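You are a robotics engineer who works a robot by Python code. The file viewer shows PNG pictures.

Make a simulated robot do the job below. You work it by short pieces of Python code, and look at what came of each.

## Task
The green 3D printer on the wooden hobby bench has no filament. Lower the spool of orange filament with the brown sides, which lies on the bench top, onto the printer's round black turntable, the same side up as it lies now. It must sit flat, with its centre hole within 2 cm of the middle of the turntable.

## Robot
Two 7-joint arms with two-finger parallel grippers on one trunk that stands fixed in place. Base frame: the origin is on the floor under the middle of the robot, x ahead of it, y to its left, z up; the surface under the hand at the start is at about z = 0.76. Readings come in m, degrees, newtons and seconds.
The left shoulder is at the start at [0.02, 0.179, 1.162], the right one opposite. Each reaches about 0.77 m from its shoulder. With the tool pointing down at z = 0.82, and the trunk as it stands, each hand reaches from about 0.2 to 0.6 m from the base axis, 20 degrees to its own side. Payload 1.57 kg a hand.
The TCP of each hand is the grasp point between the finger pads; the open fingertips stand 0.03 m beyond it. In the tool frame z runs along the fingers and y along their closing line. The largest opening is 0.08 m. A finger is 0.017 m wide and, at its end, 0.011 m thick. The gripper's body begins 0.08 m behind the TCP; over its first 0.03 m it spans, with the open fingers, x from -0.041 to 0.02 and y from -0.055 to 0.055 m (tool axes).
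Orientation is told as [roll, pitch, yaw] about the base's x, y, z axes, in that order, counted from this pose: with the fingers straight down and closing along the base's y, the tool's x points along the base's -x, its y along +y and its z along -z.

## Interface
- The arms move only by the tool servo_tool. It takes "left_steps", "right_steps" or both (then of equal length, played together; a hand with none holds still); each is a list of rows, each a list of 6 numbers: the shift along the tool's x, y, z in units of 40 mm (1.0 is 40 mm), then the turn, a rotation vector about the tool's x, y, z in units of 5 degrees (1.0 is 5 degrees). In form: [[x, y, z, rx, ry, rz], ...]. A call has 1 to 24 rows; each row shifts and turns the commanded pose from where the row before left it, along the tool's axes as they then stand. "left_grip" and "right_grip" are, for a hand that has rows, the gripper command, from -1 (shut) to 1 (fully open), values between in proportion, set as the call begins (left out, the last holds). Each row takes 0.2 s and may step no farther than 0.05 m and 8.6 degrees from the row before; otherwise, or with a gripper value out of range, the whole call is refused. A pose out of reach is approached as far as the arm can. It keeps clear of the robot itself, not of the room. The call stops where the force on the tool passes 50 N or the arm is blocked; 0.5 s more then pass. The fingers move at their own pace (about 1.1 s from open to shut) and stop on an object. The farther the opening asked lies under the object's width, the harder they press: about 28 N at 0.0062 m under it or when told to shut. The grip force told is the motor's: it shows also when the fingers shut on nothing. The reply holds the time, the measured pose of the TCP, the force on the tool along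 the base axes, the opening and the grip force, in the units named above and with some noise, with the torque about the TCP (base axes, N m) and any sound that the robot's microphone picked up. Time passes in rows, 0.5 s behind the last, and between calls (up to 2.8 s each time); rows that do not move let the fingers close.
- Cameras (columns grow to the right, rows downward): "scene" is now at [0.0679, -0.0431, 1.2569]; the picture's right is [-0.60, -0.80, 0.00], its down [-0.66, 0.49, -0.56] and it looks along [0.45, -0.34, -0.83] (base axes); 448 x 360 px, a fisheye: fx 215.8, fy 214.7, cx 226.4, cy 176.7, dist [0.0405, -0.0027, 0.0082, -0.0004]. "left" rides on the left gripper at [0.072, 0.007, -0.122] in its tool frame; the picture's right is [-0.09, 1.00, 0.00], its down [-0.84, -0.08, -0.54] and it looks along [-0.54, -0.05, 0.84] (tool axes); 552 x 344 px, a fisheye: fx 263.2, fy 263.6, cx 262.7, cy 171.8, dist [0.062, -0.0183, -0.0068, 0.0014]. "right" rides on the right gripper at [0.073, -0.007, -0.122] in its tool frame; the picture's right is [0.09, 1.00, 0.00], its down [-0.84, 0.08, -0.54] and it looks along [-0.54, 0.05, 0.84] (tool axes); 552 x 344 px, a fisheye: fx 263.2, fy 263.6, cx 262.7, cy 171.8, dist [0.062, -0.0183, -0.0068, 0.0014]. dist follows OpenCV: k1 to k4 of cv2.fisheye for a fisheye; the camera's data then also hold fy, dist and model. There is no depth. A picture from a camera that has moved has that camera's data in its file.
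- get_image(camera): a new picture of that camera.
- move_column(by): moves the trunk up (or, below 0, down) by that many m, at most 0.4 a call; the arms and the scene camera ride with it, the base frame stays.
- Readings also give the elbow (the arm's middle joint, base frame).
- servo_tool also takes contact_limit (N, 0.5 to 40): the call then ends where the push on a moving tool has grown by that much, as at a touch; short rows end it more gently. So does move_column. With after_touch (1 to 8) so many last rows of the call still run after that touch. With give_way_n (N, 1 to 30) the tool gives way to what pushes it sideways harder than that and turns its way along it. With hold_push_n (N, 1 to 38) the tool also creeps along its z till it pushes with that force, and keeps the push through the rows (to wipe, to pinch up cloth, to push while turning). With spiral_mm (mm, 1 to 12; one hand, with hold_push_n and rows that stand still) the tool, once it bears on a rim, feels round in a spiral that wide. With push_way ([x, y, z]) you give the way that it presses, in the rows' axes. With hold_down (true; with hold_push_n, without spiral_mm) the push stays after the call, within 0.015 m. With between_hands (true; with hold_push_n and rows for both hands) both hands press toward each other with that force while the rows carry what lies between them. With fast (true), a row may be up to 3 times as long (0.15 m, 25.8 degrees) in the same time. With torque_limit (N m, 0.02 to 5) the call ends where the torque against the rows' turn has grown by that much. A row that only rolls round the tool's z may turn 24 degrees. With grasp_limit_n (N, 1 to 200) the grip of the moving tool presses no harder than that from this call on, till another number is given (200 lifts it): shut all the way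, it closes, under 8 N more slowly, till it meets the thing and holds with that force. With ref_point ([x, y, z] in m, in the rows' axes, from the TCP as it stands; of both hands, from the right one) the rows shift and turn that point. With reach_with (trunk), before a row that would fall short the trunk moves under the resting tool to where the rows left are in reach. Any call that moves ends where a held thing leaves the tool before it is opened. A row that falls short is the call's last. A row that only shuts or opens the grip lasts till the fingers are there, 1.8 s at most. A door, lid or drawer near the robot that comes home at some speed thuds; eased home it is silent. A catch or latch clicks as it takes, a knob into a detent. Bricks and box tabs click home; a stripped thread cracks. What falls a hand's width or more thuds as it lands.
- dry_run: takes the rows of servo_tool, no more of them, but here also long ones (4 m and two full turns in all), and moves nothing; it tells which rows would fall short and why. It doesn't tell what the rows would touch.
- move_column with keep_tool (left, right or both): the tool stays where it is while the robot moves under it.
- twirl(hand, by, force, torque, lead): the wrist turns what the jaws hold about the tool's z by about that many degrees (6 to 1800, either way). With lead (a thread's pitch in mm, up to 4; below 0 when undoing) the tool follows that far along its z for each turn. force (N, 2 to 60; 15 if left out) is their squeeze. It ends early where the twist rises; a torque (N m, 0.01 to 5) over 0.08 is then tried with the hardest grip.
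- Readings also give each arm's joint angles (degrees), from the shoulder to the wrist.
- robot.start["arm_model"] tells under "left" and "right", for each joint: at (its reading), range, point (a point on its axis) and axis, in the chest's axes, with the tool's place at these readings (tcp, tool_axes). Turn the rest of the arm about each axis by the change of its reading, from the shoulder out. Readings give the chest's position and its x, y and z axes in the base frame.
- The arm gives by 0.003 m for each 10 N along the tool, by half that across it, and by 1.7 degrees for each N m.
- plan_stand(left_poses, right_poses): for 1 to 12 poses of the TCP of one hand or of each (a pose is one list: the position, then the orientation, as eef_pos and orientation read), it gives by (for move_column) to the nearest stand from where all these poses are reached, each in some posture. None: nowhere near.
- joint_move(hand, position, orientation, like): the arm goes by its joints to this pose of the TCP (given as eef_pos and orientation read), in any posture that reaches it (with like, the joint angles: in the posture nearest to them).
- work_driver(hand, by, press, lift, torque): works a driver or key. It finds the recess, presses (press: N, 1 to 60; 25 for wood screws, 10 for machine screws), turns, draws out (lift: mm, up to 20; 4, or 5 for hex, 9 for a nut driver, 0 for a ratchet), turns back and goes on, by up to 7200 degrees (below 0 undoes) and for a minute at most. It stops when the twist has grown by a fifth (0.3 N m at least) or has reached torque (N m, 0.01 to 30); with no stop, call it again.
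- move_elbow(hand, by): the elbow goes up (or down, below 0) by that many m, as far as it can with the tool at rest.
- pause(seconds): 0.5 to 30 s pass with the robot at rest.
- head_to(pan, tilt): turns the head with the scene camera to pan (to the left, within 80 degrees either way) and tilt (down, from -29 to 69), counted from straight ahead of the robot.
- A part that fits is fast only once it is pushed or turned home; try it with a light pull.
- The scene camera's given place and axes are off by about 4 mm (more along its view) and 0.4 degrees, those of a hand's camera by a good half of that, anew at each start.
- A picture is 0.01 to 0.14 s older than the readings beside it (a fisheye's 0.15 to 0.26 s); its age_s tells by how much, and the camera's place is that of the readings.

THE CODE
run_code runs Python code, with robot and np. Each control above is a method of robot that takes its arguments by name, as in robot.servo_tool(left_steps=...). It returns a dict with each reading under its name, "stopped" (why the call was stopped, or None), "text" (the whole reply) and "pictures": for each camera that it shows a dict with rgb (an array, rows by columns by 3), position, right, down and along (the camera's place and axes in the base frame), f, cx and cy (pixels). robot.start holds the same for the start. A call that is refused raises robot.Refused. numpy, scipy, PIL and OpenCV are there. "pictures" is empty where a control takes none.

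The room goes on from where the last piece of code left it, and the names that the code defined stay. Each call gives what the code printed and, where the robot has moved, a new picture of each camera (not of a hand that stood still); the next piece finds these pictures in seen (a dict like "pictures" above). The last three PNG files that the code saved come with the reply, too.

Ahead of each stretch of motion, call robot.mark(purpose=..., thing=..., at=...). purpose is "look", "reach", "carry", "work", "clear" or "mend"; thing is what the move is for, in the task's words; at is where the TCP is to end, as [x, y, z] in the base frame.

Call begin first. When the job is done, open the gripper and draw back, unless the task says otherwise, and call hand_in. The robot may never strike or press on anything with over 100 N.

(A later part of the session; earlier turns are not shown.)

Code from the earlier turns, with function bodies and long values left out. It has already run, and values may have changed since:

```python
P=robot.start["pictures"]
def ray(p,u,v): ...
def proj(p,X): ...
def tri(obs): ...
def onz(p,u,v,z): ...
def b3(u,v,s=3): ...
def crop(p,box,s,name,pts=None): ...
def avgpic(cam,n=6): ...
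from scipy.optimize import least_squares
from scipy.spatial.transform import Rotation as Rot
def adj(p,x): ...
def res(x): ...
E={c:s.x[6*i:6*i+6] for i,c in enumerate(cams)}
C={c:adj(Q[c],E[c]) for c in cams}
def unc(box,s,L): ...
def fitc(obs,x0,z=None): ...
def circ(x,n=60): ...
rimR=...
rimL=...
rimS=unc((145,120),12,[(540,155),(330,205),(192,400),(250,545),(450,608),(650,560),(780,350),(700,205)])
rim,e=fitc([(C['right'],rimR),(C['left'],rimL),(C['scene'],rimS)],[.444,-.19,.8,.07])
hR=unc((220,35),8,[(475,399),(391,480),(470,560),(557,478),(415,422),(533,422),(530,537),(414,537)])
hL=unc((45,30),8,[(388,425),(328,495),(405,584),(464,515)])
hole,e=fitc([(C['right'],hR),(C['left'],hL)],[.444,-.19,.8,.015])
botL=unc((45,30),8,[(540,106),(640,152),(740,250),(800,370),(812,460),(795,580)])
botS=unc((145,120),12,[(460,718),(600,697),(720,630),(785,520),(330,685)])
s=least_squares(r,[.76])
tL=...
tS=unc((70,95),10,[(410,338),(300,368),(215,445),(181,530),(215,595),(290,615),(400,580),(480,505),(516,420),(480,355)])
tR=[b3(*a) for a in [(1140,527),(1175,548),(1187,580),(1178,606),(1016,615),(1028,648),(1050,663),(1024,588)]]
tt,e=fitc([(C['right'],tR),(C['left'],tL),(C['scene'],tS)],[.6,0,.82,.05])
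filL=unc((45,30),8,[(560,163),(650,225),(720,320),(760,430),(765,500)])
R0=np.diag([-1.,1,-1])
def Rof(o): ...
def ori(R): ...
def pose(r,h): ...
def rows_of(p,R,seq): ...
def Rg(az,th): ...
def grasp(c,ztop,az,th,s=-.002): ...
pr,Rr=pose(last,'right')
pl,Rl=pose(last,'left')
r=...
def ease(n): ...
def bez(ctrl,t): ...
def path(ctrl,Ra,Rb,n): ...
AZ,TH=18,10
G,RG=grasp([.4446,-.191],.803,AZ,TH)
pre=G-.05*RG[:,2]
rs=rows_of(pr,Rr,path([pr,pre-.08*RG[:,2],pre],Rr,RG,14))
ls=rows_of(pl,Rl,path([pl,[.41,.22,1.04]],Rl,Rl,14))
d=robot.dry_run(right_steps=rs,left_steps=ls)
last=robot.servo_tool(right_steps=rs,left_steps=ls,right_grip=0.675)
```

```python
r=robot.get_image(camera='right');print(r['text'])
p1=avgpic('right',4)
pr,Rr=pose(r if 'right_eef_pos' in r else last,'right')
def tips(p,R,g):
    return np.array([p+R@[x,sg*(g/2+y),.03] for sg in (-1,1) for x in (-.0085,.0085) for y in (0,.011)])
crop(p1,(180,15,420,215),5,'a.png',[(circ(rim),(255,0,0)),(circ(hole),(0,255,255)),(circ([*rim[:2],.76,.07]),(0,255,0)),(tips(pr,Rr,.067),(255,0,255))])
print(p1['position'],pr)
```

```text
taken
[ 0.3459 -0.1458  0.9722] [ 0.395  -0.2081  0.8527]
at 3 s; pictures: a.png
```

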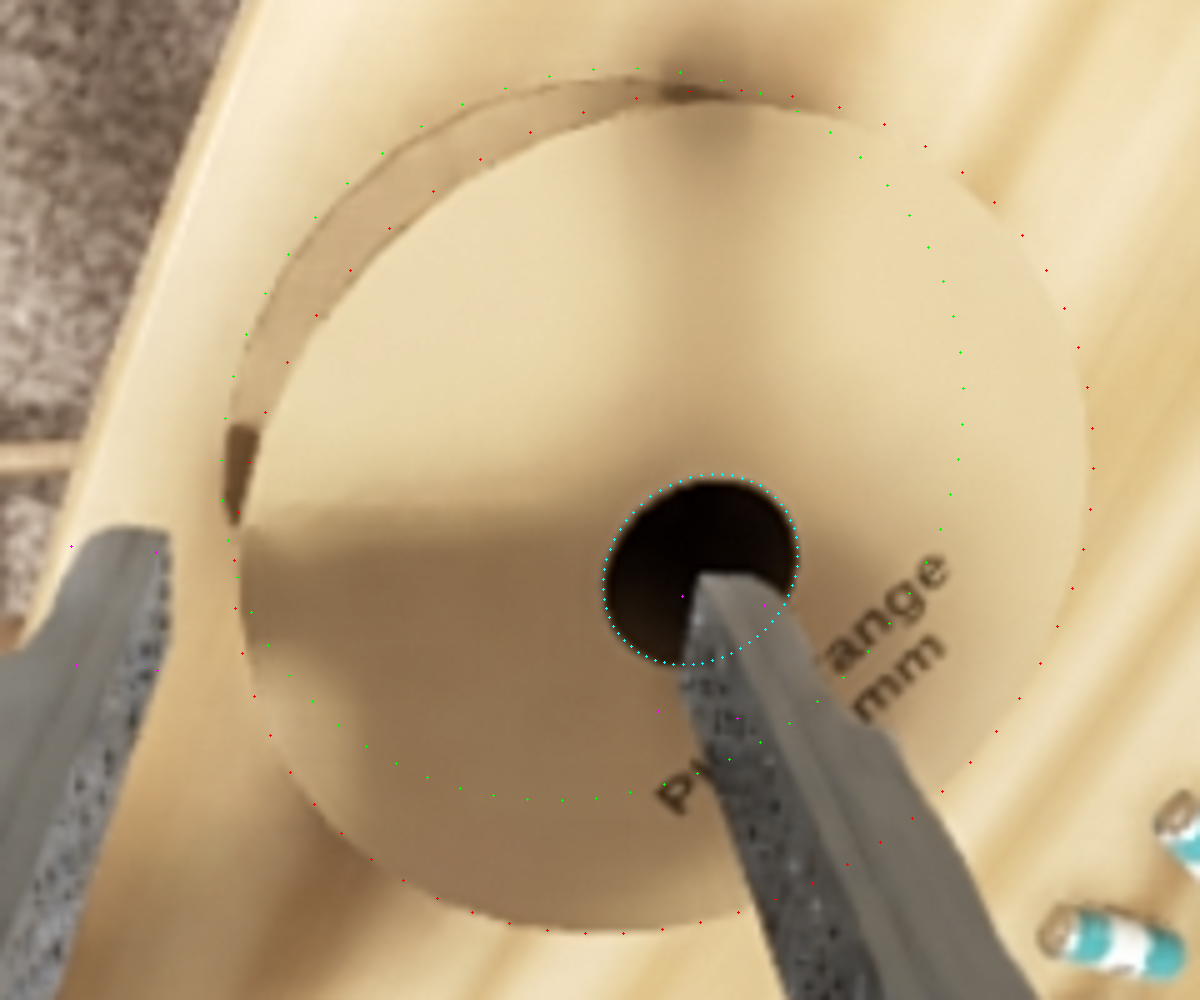

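```python
def Rcam(p): return np.stack([p['right'],p['down'],p['along']],1)
p0_,R0_=pose(robot.start,'right')
Rtc=R0_.T@Rcam(P['right']); ttc=R0_.T@(P['right']['position']-p0_);print(ttc)
def tcp_from_cam(p):
    R=Rot.from_matrix(Rcam(p)@Rtc.T).as_matrix();return p['position']-R@ttc,R
ps,Rs=tcp_from_cam(p1);print(ps,ori(Rs),pre)
rim1=unc((180,15),5,[(700,100),(840,118),(950,170),(1050,290),(1087,450),(1050,640),(940,790),(740,908),(600,931),(440,895),(320,805),(250,660),(240,560),(270,420),(390,235),(530,143)])
h1=unc((180,15),5,[(715,479),(770,498),(796,555),(785,595),(680,665),(625,643),(606,590),(620,535),(660,494)])
for z in [.80,.803]: print(z,fitc([(p1,rim1)],rim,z),fitc([(p1,h1)],hole,z))
print(fitc([(C['right'],rimR),(C['left'],rimL),(C['scene'],rimS),(p1,rim1)],rim))
b1=unc((180,15),5,[(620,76),(500,97),(390,158),(290,262),(240,375),(226,460)])
for z in [.755,.758,.76]:print(z,[round(np.linalg.norm(onz(p1,u,v,z)[:2]-fitc([(p1,rim1)],rim,.802)[0][:2]),4) for u,v in b1])
print((proj(p1,tips(ps,Rs,.067))-[180,15]+.5)*5)
```

```text
[ 0.0732 -0.007  -0.1221]
[ 0.3949 -0.2069  0.8531] [  9.7892  -0.0468 -72.0075] [ 0.3963 -0.2067  0.8542]
0.8 (array([ 0.4466, -0.1918,  0.8   ,  0.0701]), np.float64(0.0002149238750344753)) (array([ 0.4466, -0.1924,  0.8   ,  0.0156]), np.float64(0.00016527766197985792))
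0.803 (array([ 0.4448, -0.191 ,  0.803 ,  0.0689]), np.float64(0.0002111795566540909)) (array([ 0.4448, -0.1915,  0.803 ,  0.0154]), np.float64(0.00016239826020284236))
(array([ 0.4452, -0.1911,  0.8022,  0.0697]), np.float64(0.0005525077508784524))
0.755 [np.float64(0.0689), np.float64(0.0688), np.float64(0.0683), np.float64(0.0688), np.float64(0.0688), np.float64(0.0693)]
0.758 [np.float64(0.0691), np.float64(0.0692), np.float64(0.0689), np.float64(0.0693), np.float64(0.0692), np.float64(0.0694)]
0.76 [np.float64(0.0693), np.float64(0.0695), np.float64(0.0693), np.float64(0.0696), np.float64(0.0694), np.float64(0.0695)]
[[158.5205 665.9363]
 [ 76.7903 660.1669]
 [158.1603 546.0204]
 [ 72.5338 540.6635]
 [662.2954 706.2428]
 [740.9754 713.2747]
 [686.2371 590.4666]
 [768.259  599.1351]]
at 3 s; pictures: none, as the robot has not moved
```

```python
G,RG=grasp([.4455,-.1914],.802,AZ,TH)
pc=(pre+ps)/2
robot.mark(purpose='reach',thing='spool of orange filament',at=G.tolist())
last=robot.servo_tool(right_steps=rows_of(pc,RG,path([pc,G],RG,RG,6)),contact_limit=6)
def show(r): print({k:r[k] for k in ['stopped','clock','right_eef_pos','right_orientation','right_ft_force','right_torque','right_finger_gap','right_gripper_force','right_joint angles']})
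print(G);show(last)
if last['stopped'] is None:
    last=robot.servo_tool(right_steps=[[0]*6],right_grip=-1)
    print(last['text'])
```

```text
[ 0.4054 -0.2044  0.804 ]
{'stopped': None, 'clock': 5.9, 'right_eef_pos': [0.4061, -0.2037, 0.8045], 'right_orientation': [9.9, 0.2, -71.9], 'right_ft_force': [-0.7, -0.5, -1.1], 'right_torque': [0.0, 0.01, 0.05], 'right_finger_gap': 0.067, 'right_gripper_force': 0.1, 'right_joint angles': [65.7, 55.5, -88.5, 105.6, -114.4, 67.9, -54.1]}
clock: 7.0
left_eef_pos: [0.4101, 0.2196, 1.0404]
left_orientation: [0.0, 0.0, -0.1]
left_ft_force: [-0.2, 0.3, -0.2]
left_mean force: [-0.15, -0.15, -0.08]
left_torque: [0.02, 0.01, 0.0]
left_finger_gap: 0.0799
left_gripper_force: 0.1
left_joint angles: [93.1, 52.9, -76.8, 100.6, -85.2, 105.0, -131.5]
left_elbow: [0.2146, 0.3954, 1.18]
right_eef_pos: [0.406, -0.2039, 0.8045]
right_orientation: [9.7, 0.0, -71.9]
right_ft_force: [0.9, 0.6, 1.0]
right_mean force: [0.26, 0.09, 0.46]
right_torque: [-0.03, 0.24, 0.04]
right_finger_gap: 0.0598
right_gripper_force: 27.3
right_joint angles: [65.7, 55.5, -88.5, 105.6, -114.5, 68.1, -54.0]
right_elbow: [0.191, -0.4026, 1.0859]
right joints allow a turn about the tool's z of: [270.0, -120.0]
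trunk travel left (down, up): [-0.215, 0.355]
chest position: [0.0002, 0.0007, 1.1611]
chest axes: [[1.0, 0.0, 0.0], [0.0, 1.0, 0.0], [0.0, 0.0, 1.0]]
head pan, tilt: [-36.6, 55.6]
at 7 s; pictures: scene, right
```

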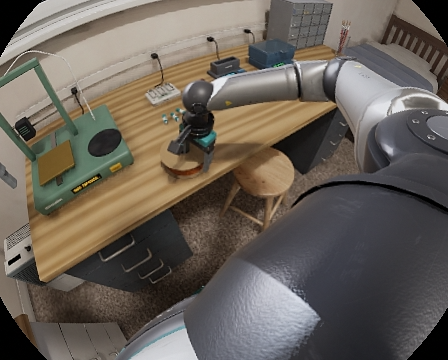

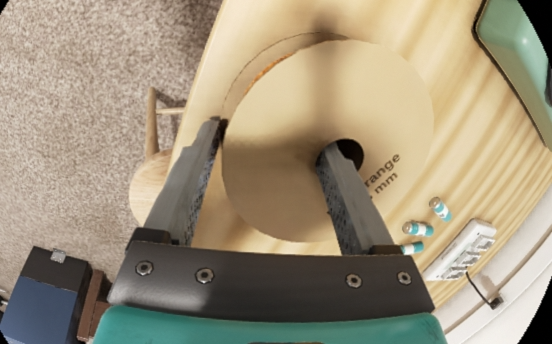

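```python
p2=avgpic('right',4);s2=adj(avgpic('scene',4),E['scene']);l2=avgpic('left',4)
crop(p2,(180,15,450,255),5,'a.png',[(circ([.4455,-.1914,.802,.0695]),(255,0,0)),(circ([.4455,-.1914,.802,.0155]),(0,255,255)),(circ([.4455,-.1914,.759,.0695]),(0,255,0))])
crop(s2,(145,110,235,190),10,'b.png',[(circ(rim),(255,0,0))])
crop(l2,(0,70,110,180),8,'c.png',[(circ(rim),(255,0,0))])
```

```text
at 7 s; pictures: a.png, b.png, c.png
```

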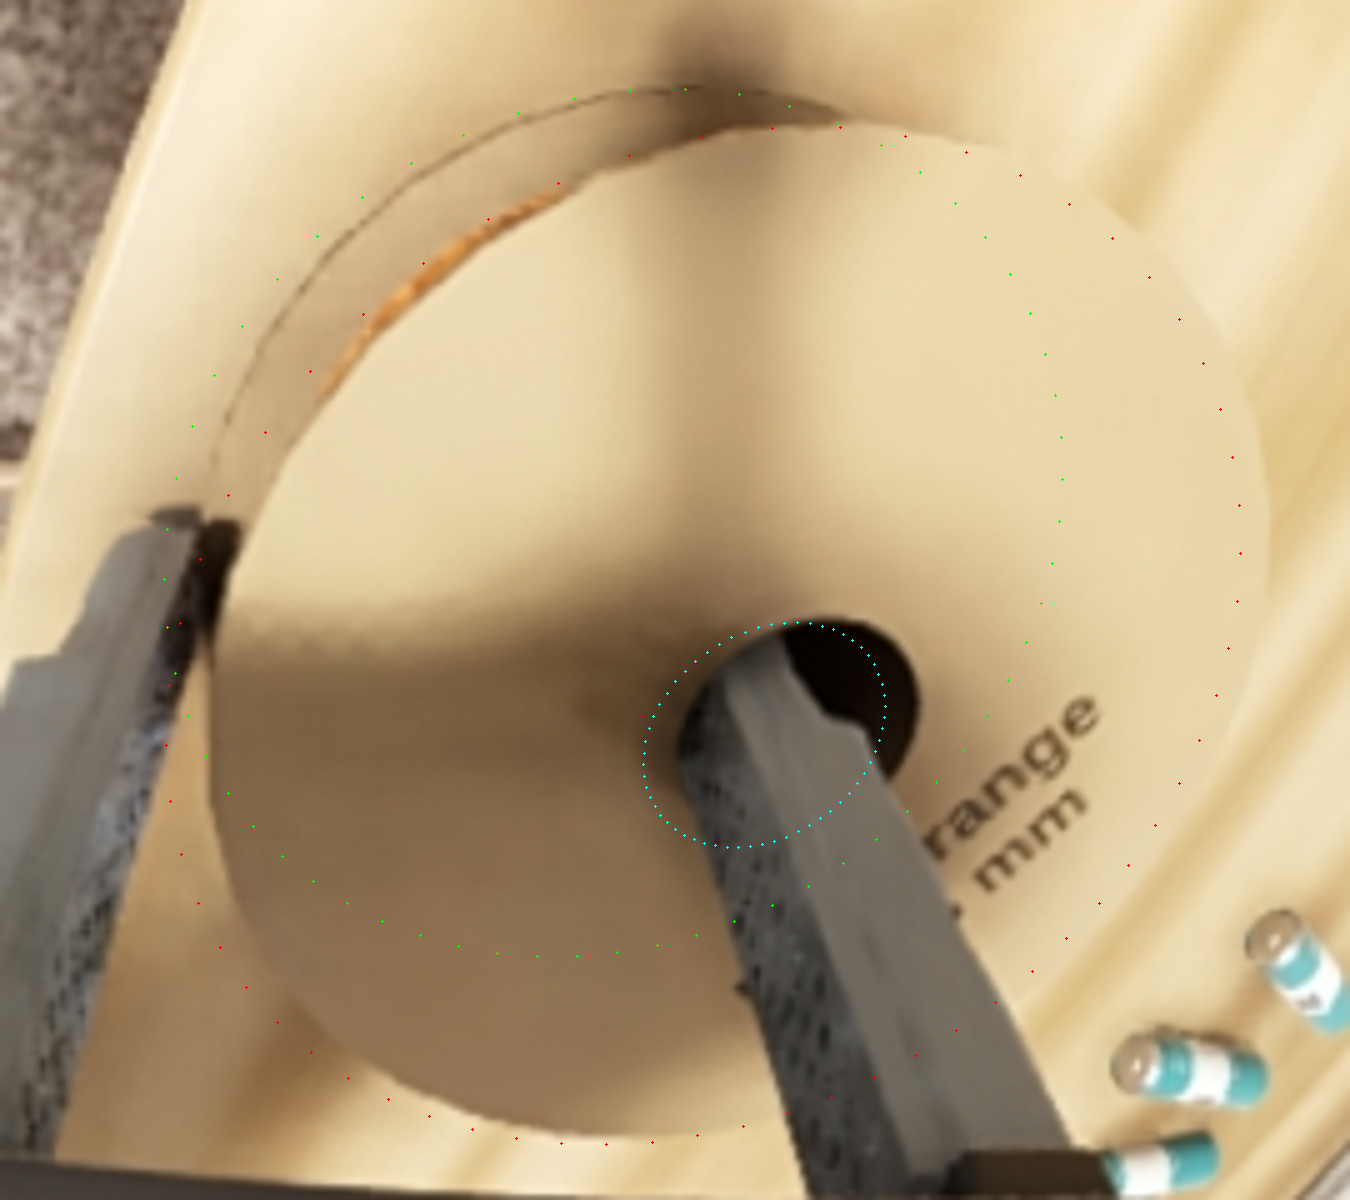

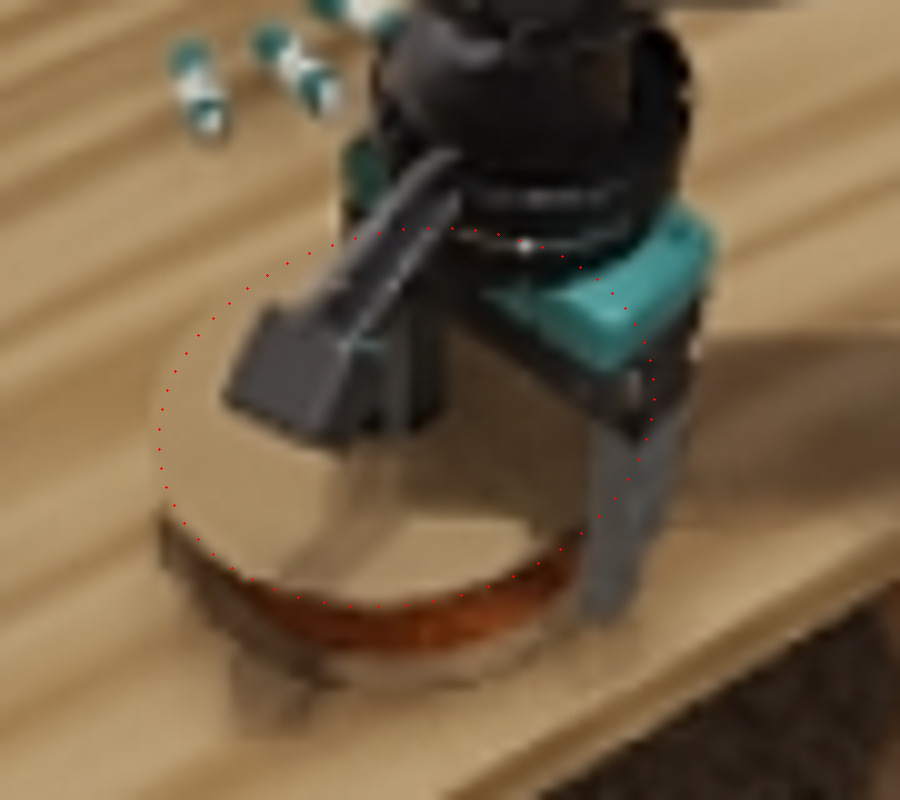

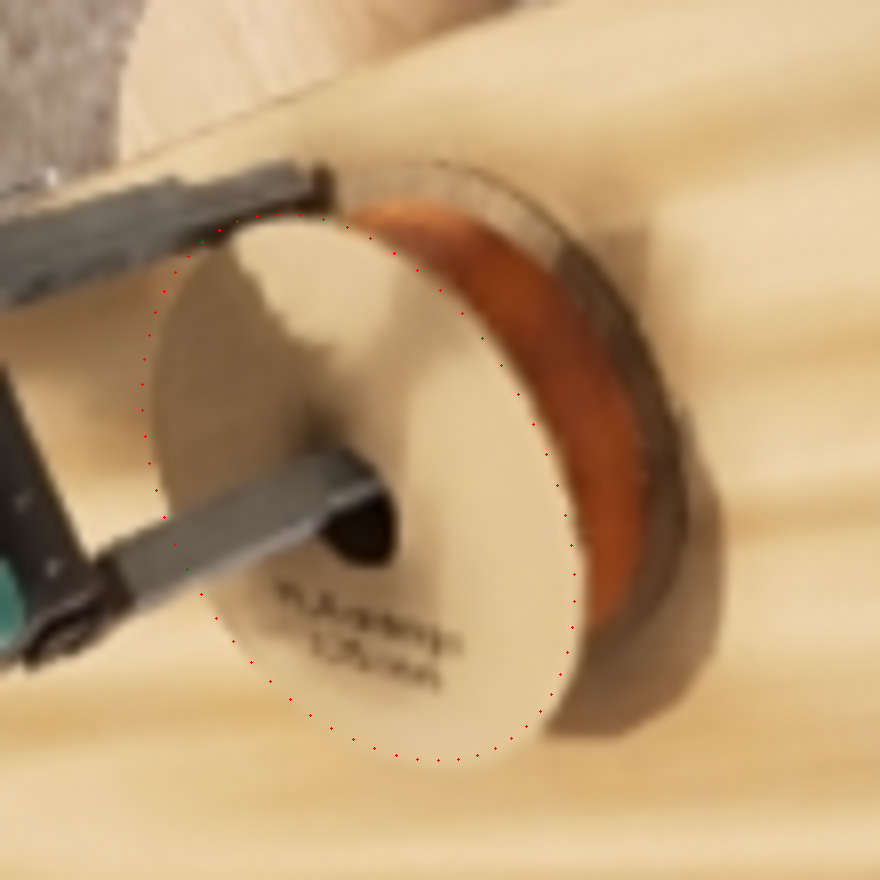

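```python
pc,Rc=tcp_from_cam(p2)
up=pc+[.005,.005,.105]
robot.mark(purpose='carry',thing='spool of orange filament',at=up.tolist())
last=robot.servo_tool(right_steps=rows_of(pc,RG,path([pc,pc+[0,0,.07],up],RG,RG,8)))
show(last)
p3=avgpic('right',3);s3=adj(avgpic('scene',3),E['scene']);l3=avgpic('left',3)
pn,Rn=tcp_from_cam(p3);print(pn,ori(Rn))
c=np.array([.4485,-.1904,.802])+pn-pc
crop(p3,(180,15,450,255),5,'a.png',[(circ([*c,.0695]),(255,0,0)),(circ([*c,.0155]),(0,255,255)),(circ([*(c-[0,0,.043]),.0695]),(0,255,0))])
crop(s3,(135,80,235,170),10,'b.png',[(circ([*c,.0695]),(255,0,0))])
crop(l3,(0,70,110,200),8,'c.png',[(circ([*c,.0695]),(255,0,0))])
```

```text
{'stopped': None, 'clock': 9.0, 'right_eef_pos': [0.411, -0.2007, 0.9094], 'right_orientation': [9.9, -0.1, -72.0], 'right_ft_force': [-0.3, 0.3, -2.9], 'right_torque': [-0.03, 0.13, 0.03], 'right_finger_gap': 0.059, 'right_gripper_force': 25.3, 'right_joint angles': [76.1, 57.7, -81.6, 111.9, -103.9, 81.7, -53.9]}
[ 0.4107 -0.1991  0.91  ] [  9.7991  -0.1657 -71.9038]
at 9 s; pictures: scene, right, a.png, b.png, c.png
```

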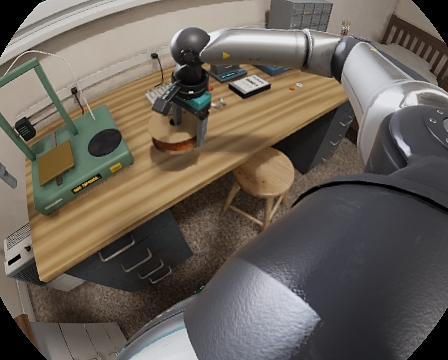

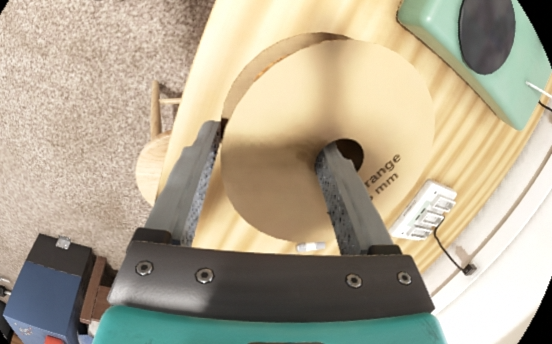

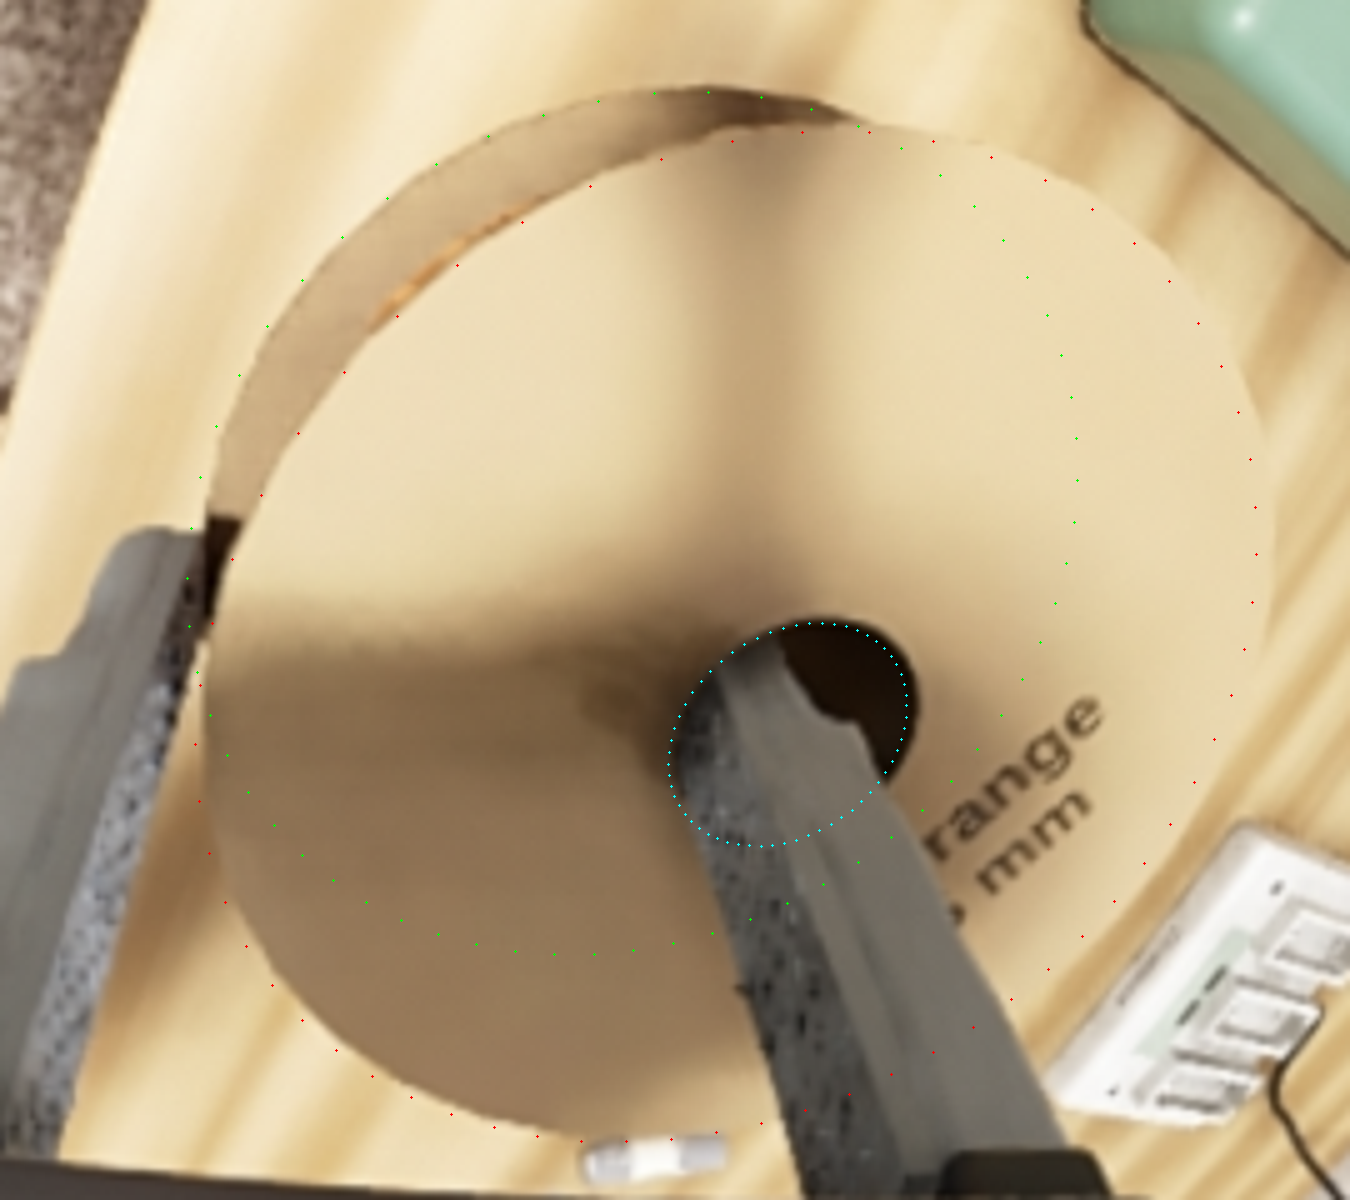

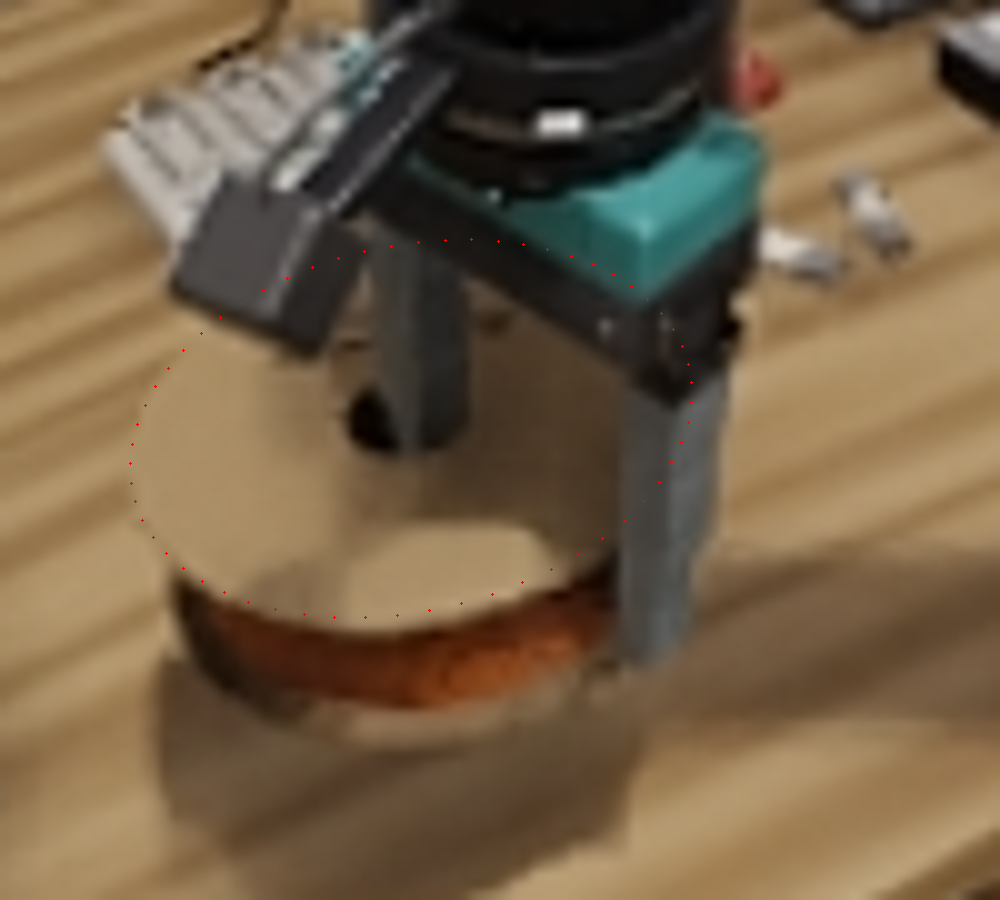

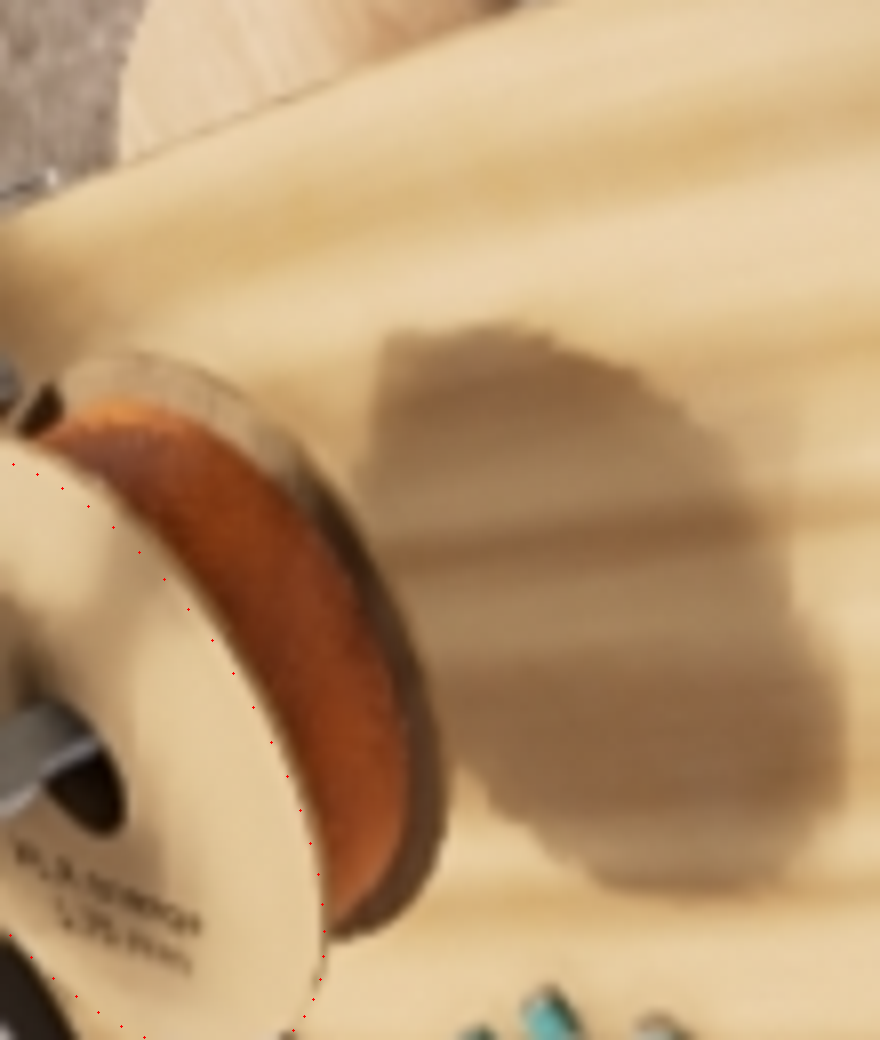

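```python
def onplane(p,u,v,c,n):
    o,d=ray(p,u,v);return o+d*((c-o)@n)/(d@n)
def fitspool(p,top,hol,bot,c0,H=.043):
    def r(x):
        n=np.array([x[3],x[4],1]);n=n/np.linalg.norm(n);c=x[:3];b=c-H*n
        return [np.linalg.norm(onplane(p,u,v,c,n)-c)-.0697 for u,v in top]+[np.linalg.norm(onplane(p,u,v,c,n)-c)-.0156 for u,v in hol]+[np.linalg.norm(onplane(p,u,v,b,n)-b)-.0697 for u,v in bot]
    s=least_squares(r,[*c0,0,0],x_scale=.01);return s.x[:3],np.degrees(s.x[3:]),np.std(s.fun)
top=unc((180,15),5,[(850,124),(740,128),(600,172),(460,255),(370,335),(280,450),(225,580),(205,700),(240,920),(340,1045),(480,1118),(1040,985),(1180,840),(1262,660),(1274,520),(1235,350),(1120,205),(990,145)])
hol=unc((180,15),5,[(825,617),(780,627),(720,668),(680,750),(885,640),(918,700),(905,755)])
bot=unc((180,15),5,[(700,85),(800,100),(560,108),(420,172),(300,285),(235,400),(208,500)])
cs,tilt,e=fitspool(p3,top,hol,bot,c);print(cs,tilt,e,'in tool',Rn.T@(cs-pn),'offset',cs-pn)
top2=unc((180,15),5,[(850,122),(740,128),(600,176),(460,262),(370,342),(280,468),(228,585),(211,700),(252,925),(345,1045),(480,1115),(1180,835),(1255,660),(1270,520),(1230,350),(1115,205),(990,146)])
hol2=unc((180,15),5,[(825,618),(780,629),(720,668),(679,750),(885,640),(918,700),(905,755)])
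bot2=unc((180,15),5,[(700,87),(800,101),(560,108),(420,175),(300,293),(235,405),(212,490)])
print('on bench',fitspool(p2,top2,hol2,bot2,[.448,-.19,.802]))
crop(p3,(420,0,552,140),7,'a.png',[(circ(tt),(255,0,0))])
```

```text
[ 0.4545 -0.1843  0.9089] [-1.1745 -0.6232] 0.0003507996971894048 in tool [0.0004 0.0454 0.0089] offset [ 0.0438  0.0148 -0.0011]
on bench (array([ 0.4495, -0.1893,  0.8021]), array([-0.9742, -0.2066]), np.float64(0.0002653200047233713))
at 9 s; pictures: a.png
```

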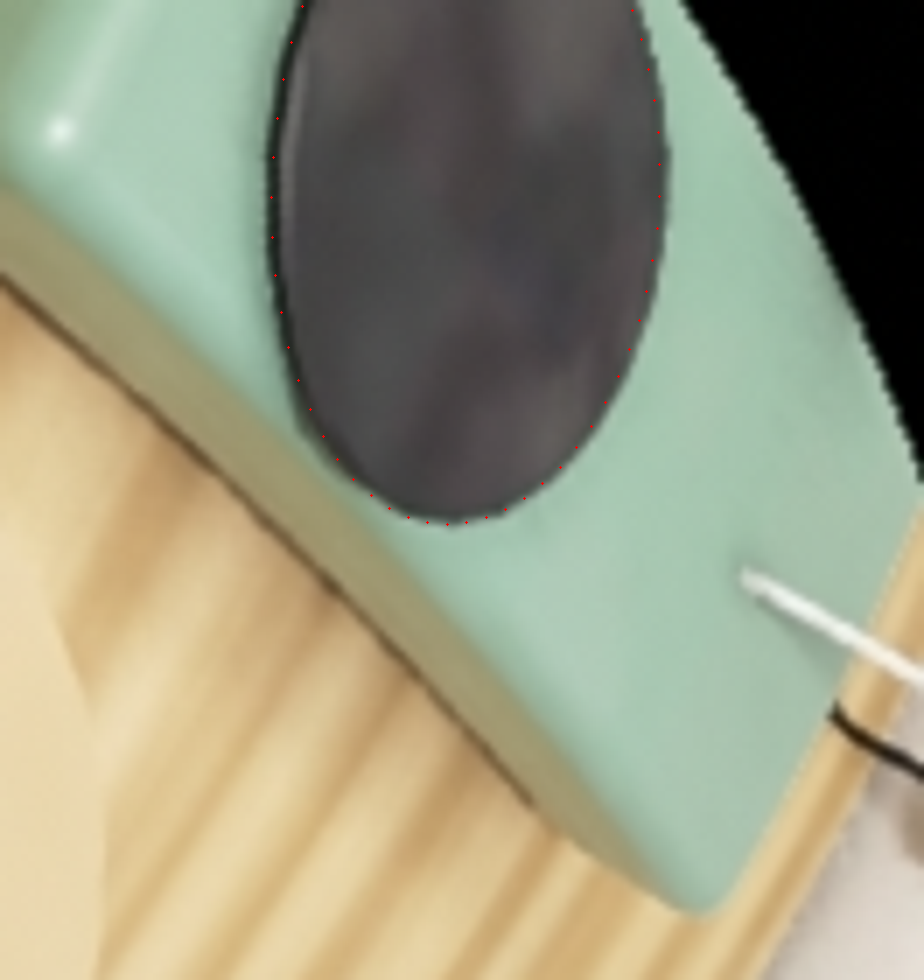

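```python
off=Rn.T@(cs-pn)
RD,_=Rg(AZ,9)
D=np.array([tt[0],tt[1],.8235+.045])-RD@off
hov=D+[0,0,.014]
seq=path([pn,pn+[.03,.035,.012],hov+[0,0,.05],hov],RG,RD,13)
rs=rows_of(pn,RG,seq)
d=robot.dry_run(right_steps=rows_of(pn,RG,seq+[(D-[0,0,.006],RD),(D-.07*RD[:,2],RD)]));print(D,d['text'])
print(np.array([q for q,_ in seq]))
assert 'every row' in d['text']
robot.mark(purpose='carry',thing='spool of orange filament',at=D.tolist())
last=robot.servo_tool(right_steps=rs);show(last)
p4=avgpic('right',3);s4=adj(avgpic('scene',3),E['scene']);l4=avgpic('left',3)
pn,Rn=tcp_from_cam(p4);c=pn+Rn@off;print(pn,ori(Rn),c)
ov=[(circ([*c,.0697]),(255,0,0)),(circ([*c,.0156]),(0,255,255)),(circ([*(c-[0,0,.043]),.0697]),(0,255,0)),(circ(tt),(0,0,255))]
crop(p4,(180,15,450,255),4,'a.png',ov)
crop(s4,(60,80,160,180),9,'b.png',ov)
crop(l4,(70,130,210,260),7,'c.png',ov)
```

```text
[ 0.5738 -0.0167  0.8702] every row is in reach
[[ 0.4134 -0.1959  0.911 ]
 [ 0.4213 -0.1869  0.9132]
 [ 0.4334 -0.1731  0.9157]
 [ 0.4489 -0.1557  0.918 ]
 [ 0.4669 -0.1356  0.9198]
 [ 0.4863 -0.1139  0.9206]
 [ 0.5062 -0.0917  0.9202]
 [ 0.5256 -0.0701  0.9183]
 [ 0.5434 -0.0503  0.9143]
 [ 0.5585 -0.0336  0.908 ]
 [ 0.5692 -0.0218  0.8987]
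 [ 0.5734 -0.017   0.8885]
 [ 0.5738 -0.0167  0.8842]]
{'stopped': None, 'clock': 12.2, 'right_eef_pos': [0.5734, -0.0181, 0.8837], 'right_orientation': [9.0, 0.0, -72.0], 'right_ft_force': [0.0, -0.1, -3.5], 'right_torque': [-0.03, 0.14, -0.01], 'right_finger_gap': 0.059, 'right_gripper_force': 25.3, 'right_joint angles': [80.2, 2.1, -83.6, 37.8, -103.5, 77.4, -72.1]}
[ 0.5734 -0.0177  0.884 ] [  8.9683  -0.0882 -71.9786] [ 0.6172 -0.003   0.8822]
at 12 s; pictures: scene, right, a.png, b.png, c.png
```

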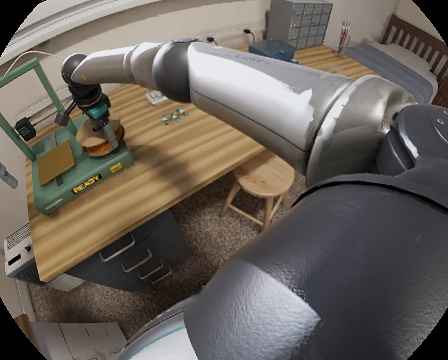

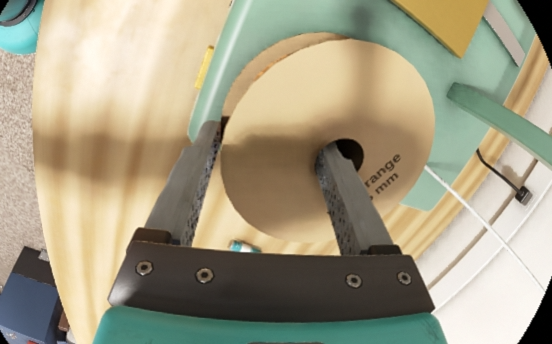

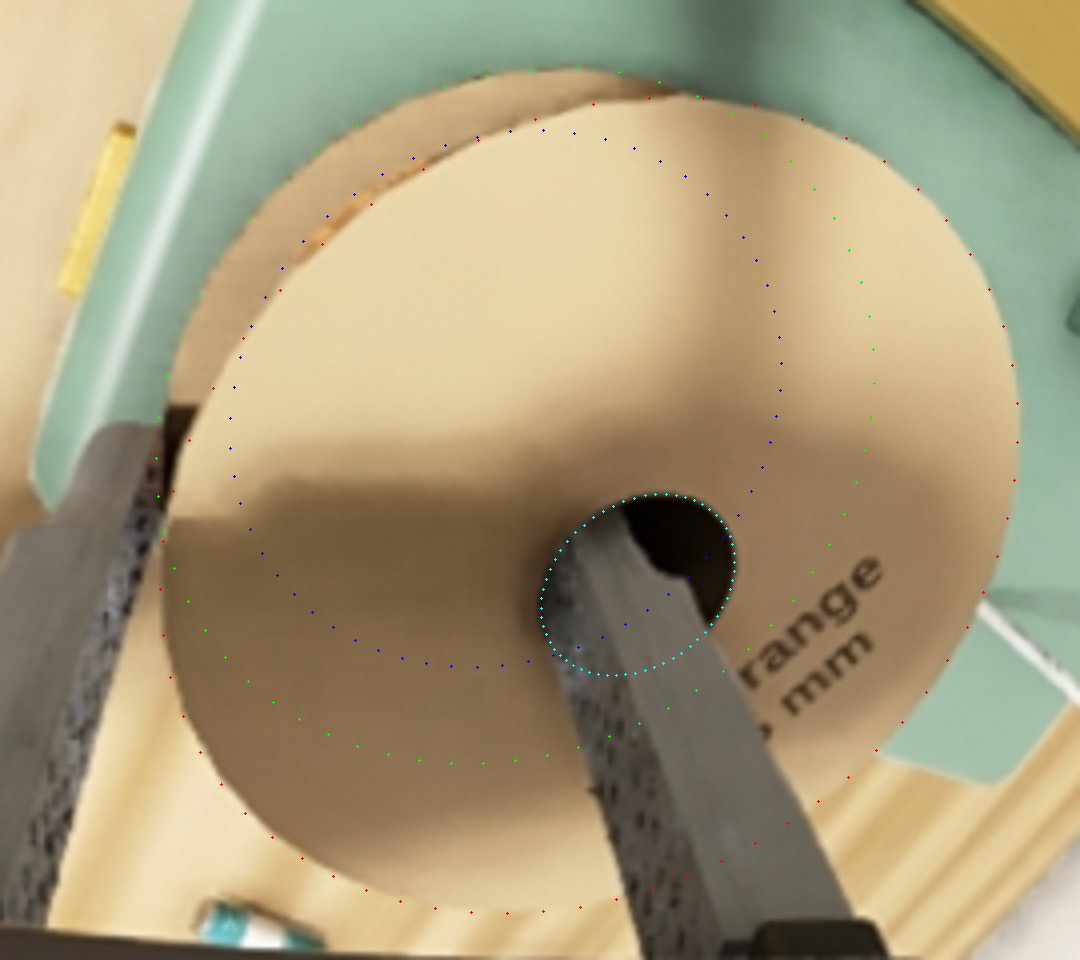

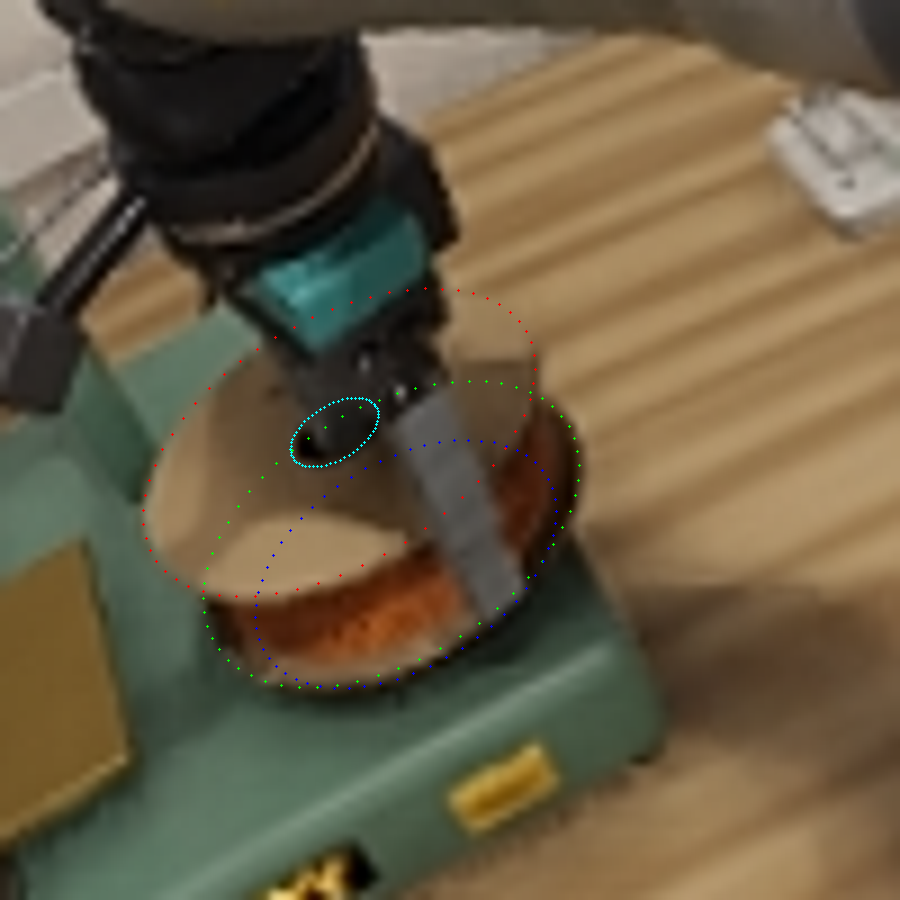

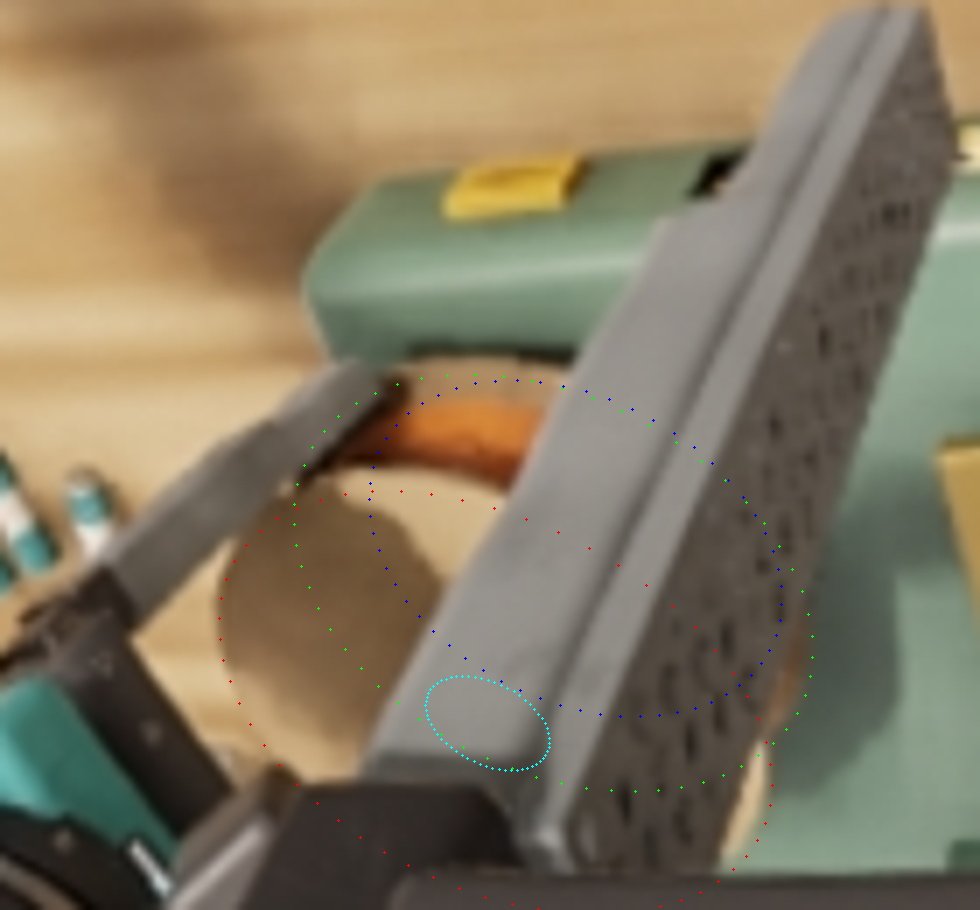

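```python
robot.mark(purpose='carry',thing='spool of orange filament',at=D.tolist())
dz=np.cumsum([.004,.003,.002,.002,.0015,.0015,.0015,.0015,.0015,.0015,.0015])
seq=[(pn+[.001*min(1,z/.007),.0005*min(1,z/.007),-z],RD) for z in dz]
last=robot.servo_tool(right_steps=rows_of(pn,RD,seq),contact_limit=3.5);print(last['text'])
```

```text
clock: 14.3
left_eef_pos: [0.4102, 0.2196, 1.0403]
left_orientation: [0.0, 0.0, -0.1]
left_ft_force: [0.2, 0.7, 0.3]
left_torque: [-0.01, 0.01, -0.01]
left_finger_gap: 0.0799
left_gripper_force: 0.0
left_joint angles: [92.9, 53.0, -76.8, 100.7, -85.2, 104.9, -131.5]
left_elbow: [0.2162, 0.3944, 1.1805]
right_eef_pos: [0.5737, -0.0177, 0.8711]
right_orientation: [9.0, 0.0, -72.0]
right_ft_force: [-0.2, -1.0, -2.5]
right_torque: [-0.01, 0.14, 0.0]
right_finger_gap: 0.059
right_gripper_force: 25.0
right_joint angles: [79.0, 1.2, -84.0, 36.0, -103.8, 75.9, -72.8]
right_elbow: [0.3097, -0.1564, 1.1081]
right joints allow a turn about the tool's z of: [250.0, -100.0]
trunk travel left (down, up): [-0.216, 0.354]
chest position: [0.0004, 0.0, 1.1609]
chest axes: [[1.0, 0.0, -0.0002], [0.0, 1.0, 0.0], [0.0002, 0.0, 1.0]]
head pan, tilt: [-36.6, 55.6]
stopped in row 8 (right hand): the force on the tool changed by as much as was asked; the commanded pose now lies on the row's line, as far along as the tool got
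at 14 s; pictures: scene, right
```

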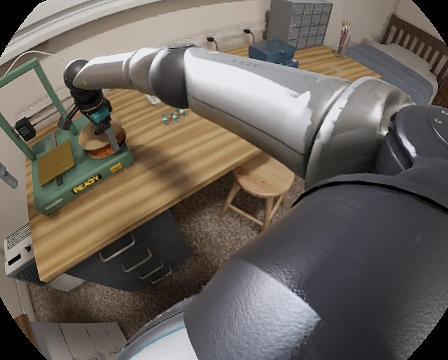

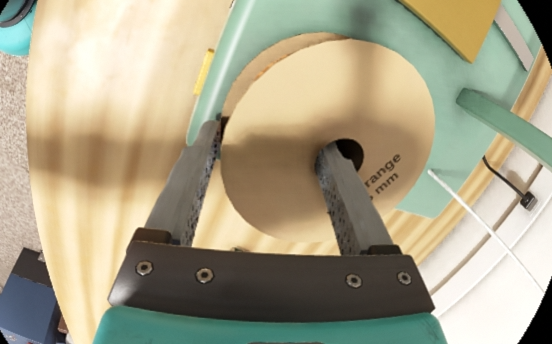

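```python
pn,Rn=pose(last,'right')
END=np.array([.48,-.10,1.0])
robot.mark(purpose='clear',thing='spool of orange filament',at=END.tolist())
last=robot.servo_tool(right_steps=[[0]*6],right_grip=0.75);show(last)
p5=avgpic('right',3)
c=np.array([tt[0],tt[1],.8685])
ov=[(circ([*c,.0697]),(255,0,0)),(circ([*c,.0156]),(0,255,255)),(circ([*(c-[0,0,.043]),.0697]),(0,255,0))]
crop(p5,(180,15,450,255),4,'a.png',ov)
```

```text
{'stopped': None, 'clock': 14.8, 'right_eef_pos': [0.5751, -0.0179, 0.871], 'right_orientation': [9.0, 0.0, -72.0], 'right_ft_force': [-0.8, -0.1, -1.0], 'right_torque': [-0.03, 0.0, -0.01], 'right_finger_gap': 0.0699, 'right_gripper_force': 0.0, 'right_joint angles': [79.1, 0.4, -83.9, 34.3, -103.6, 75.8, -73.7]}
at 15 s; pictures: scene, right, a.png
```

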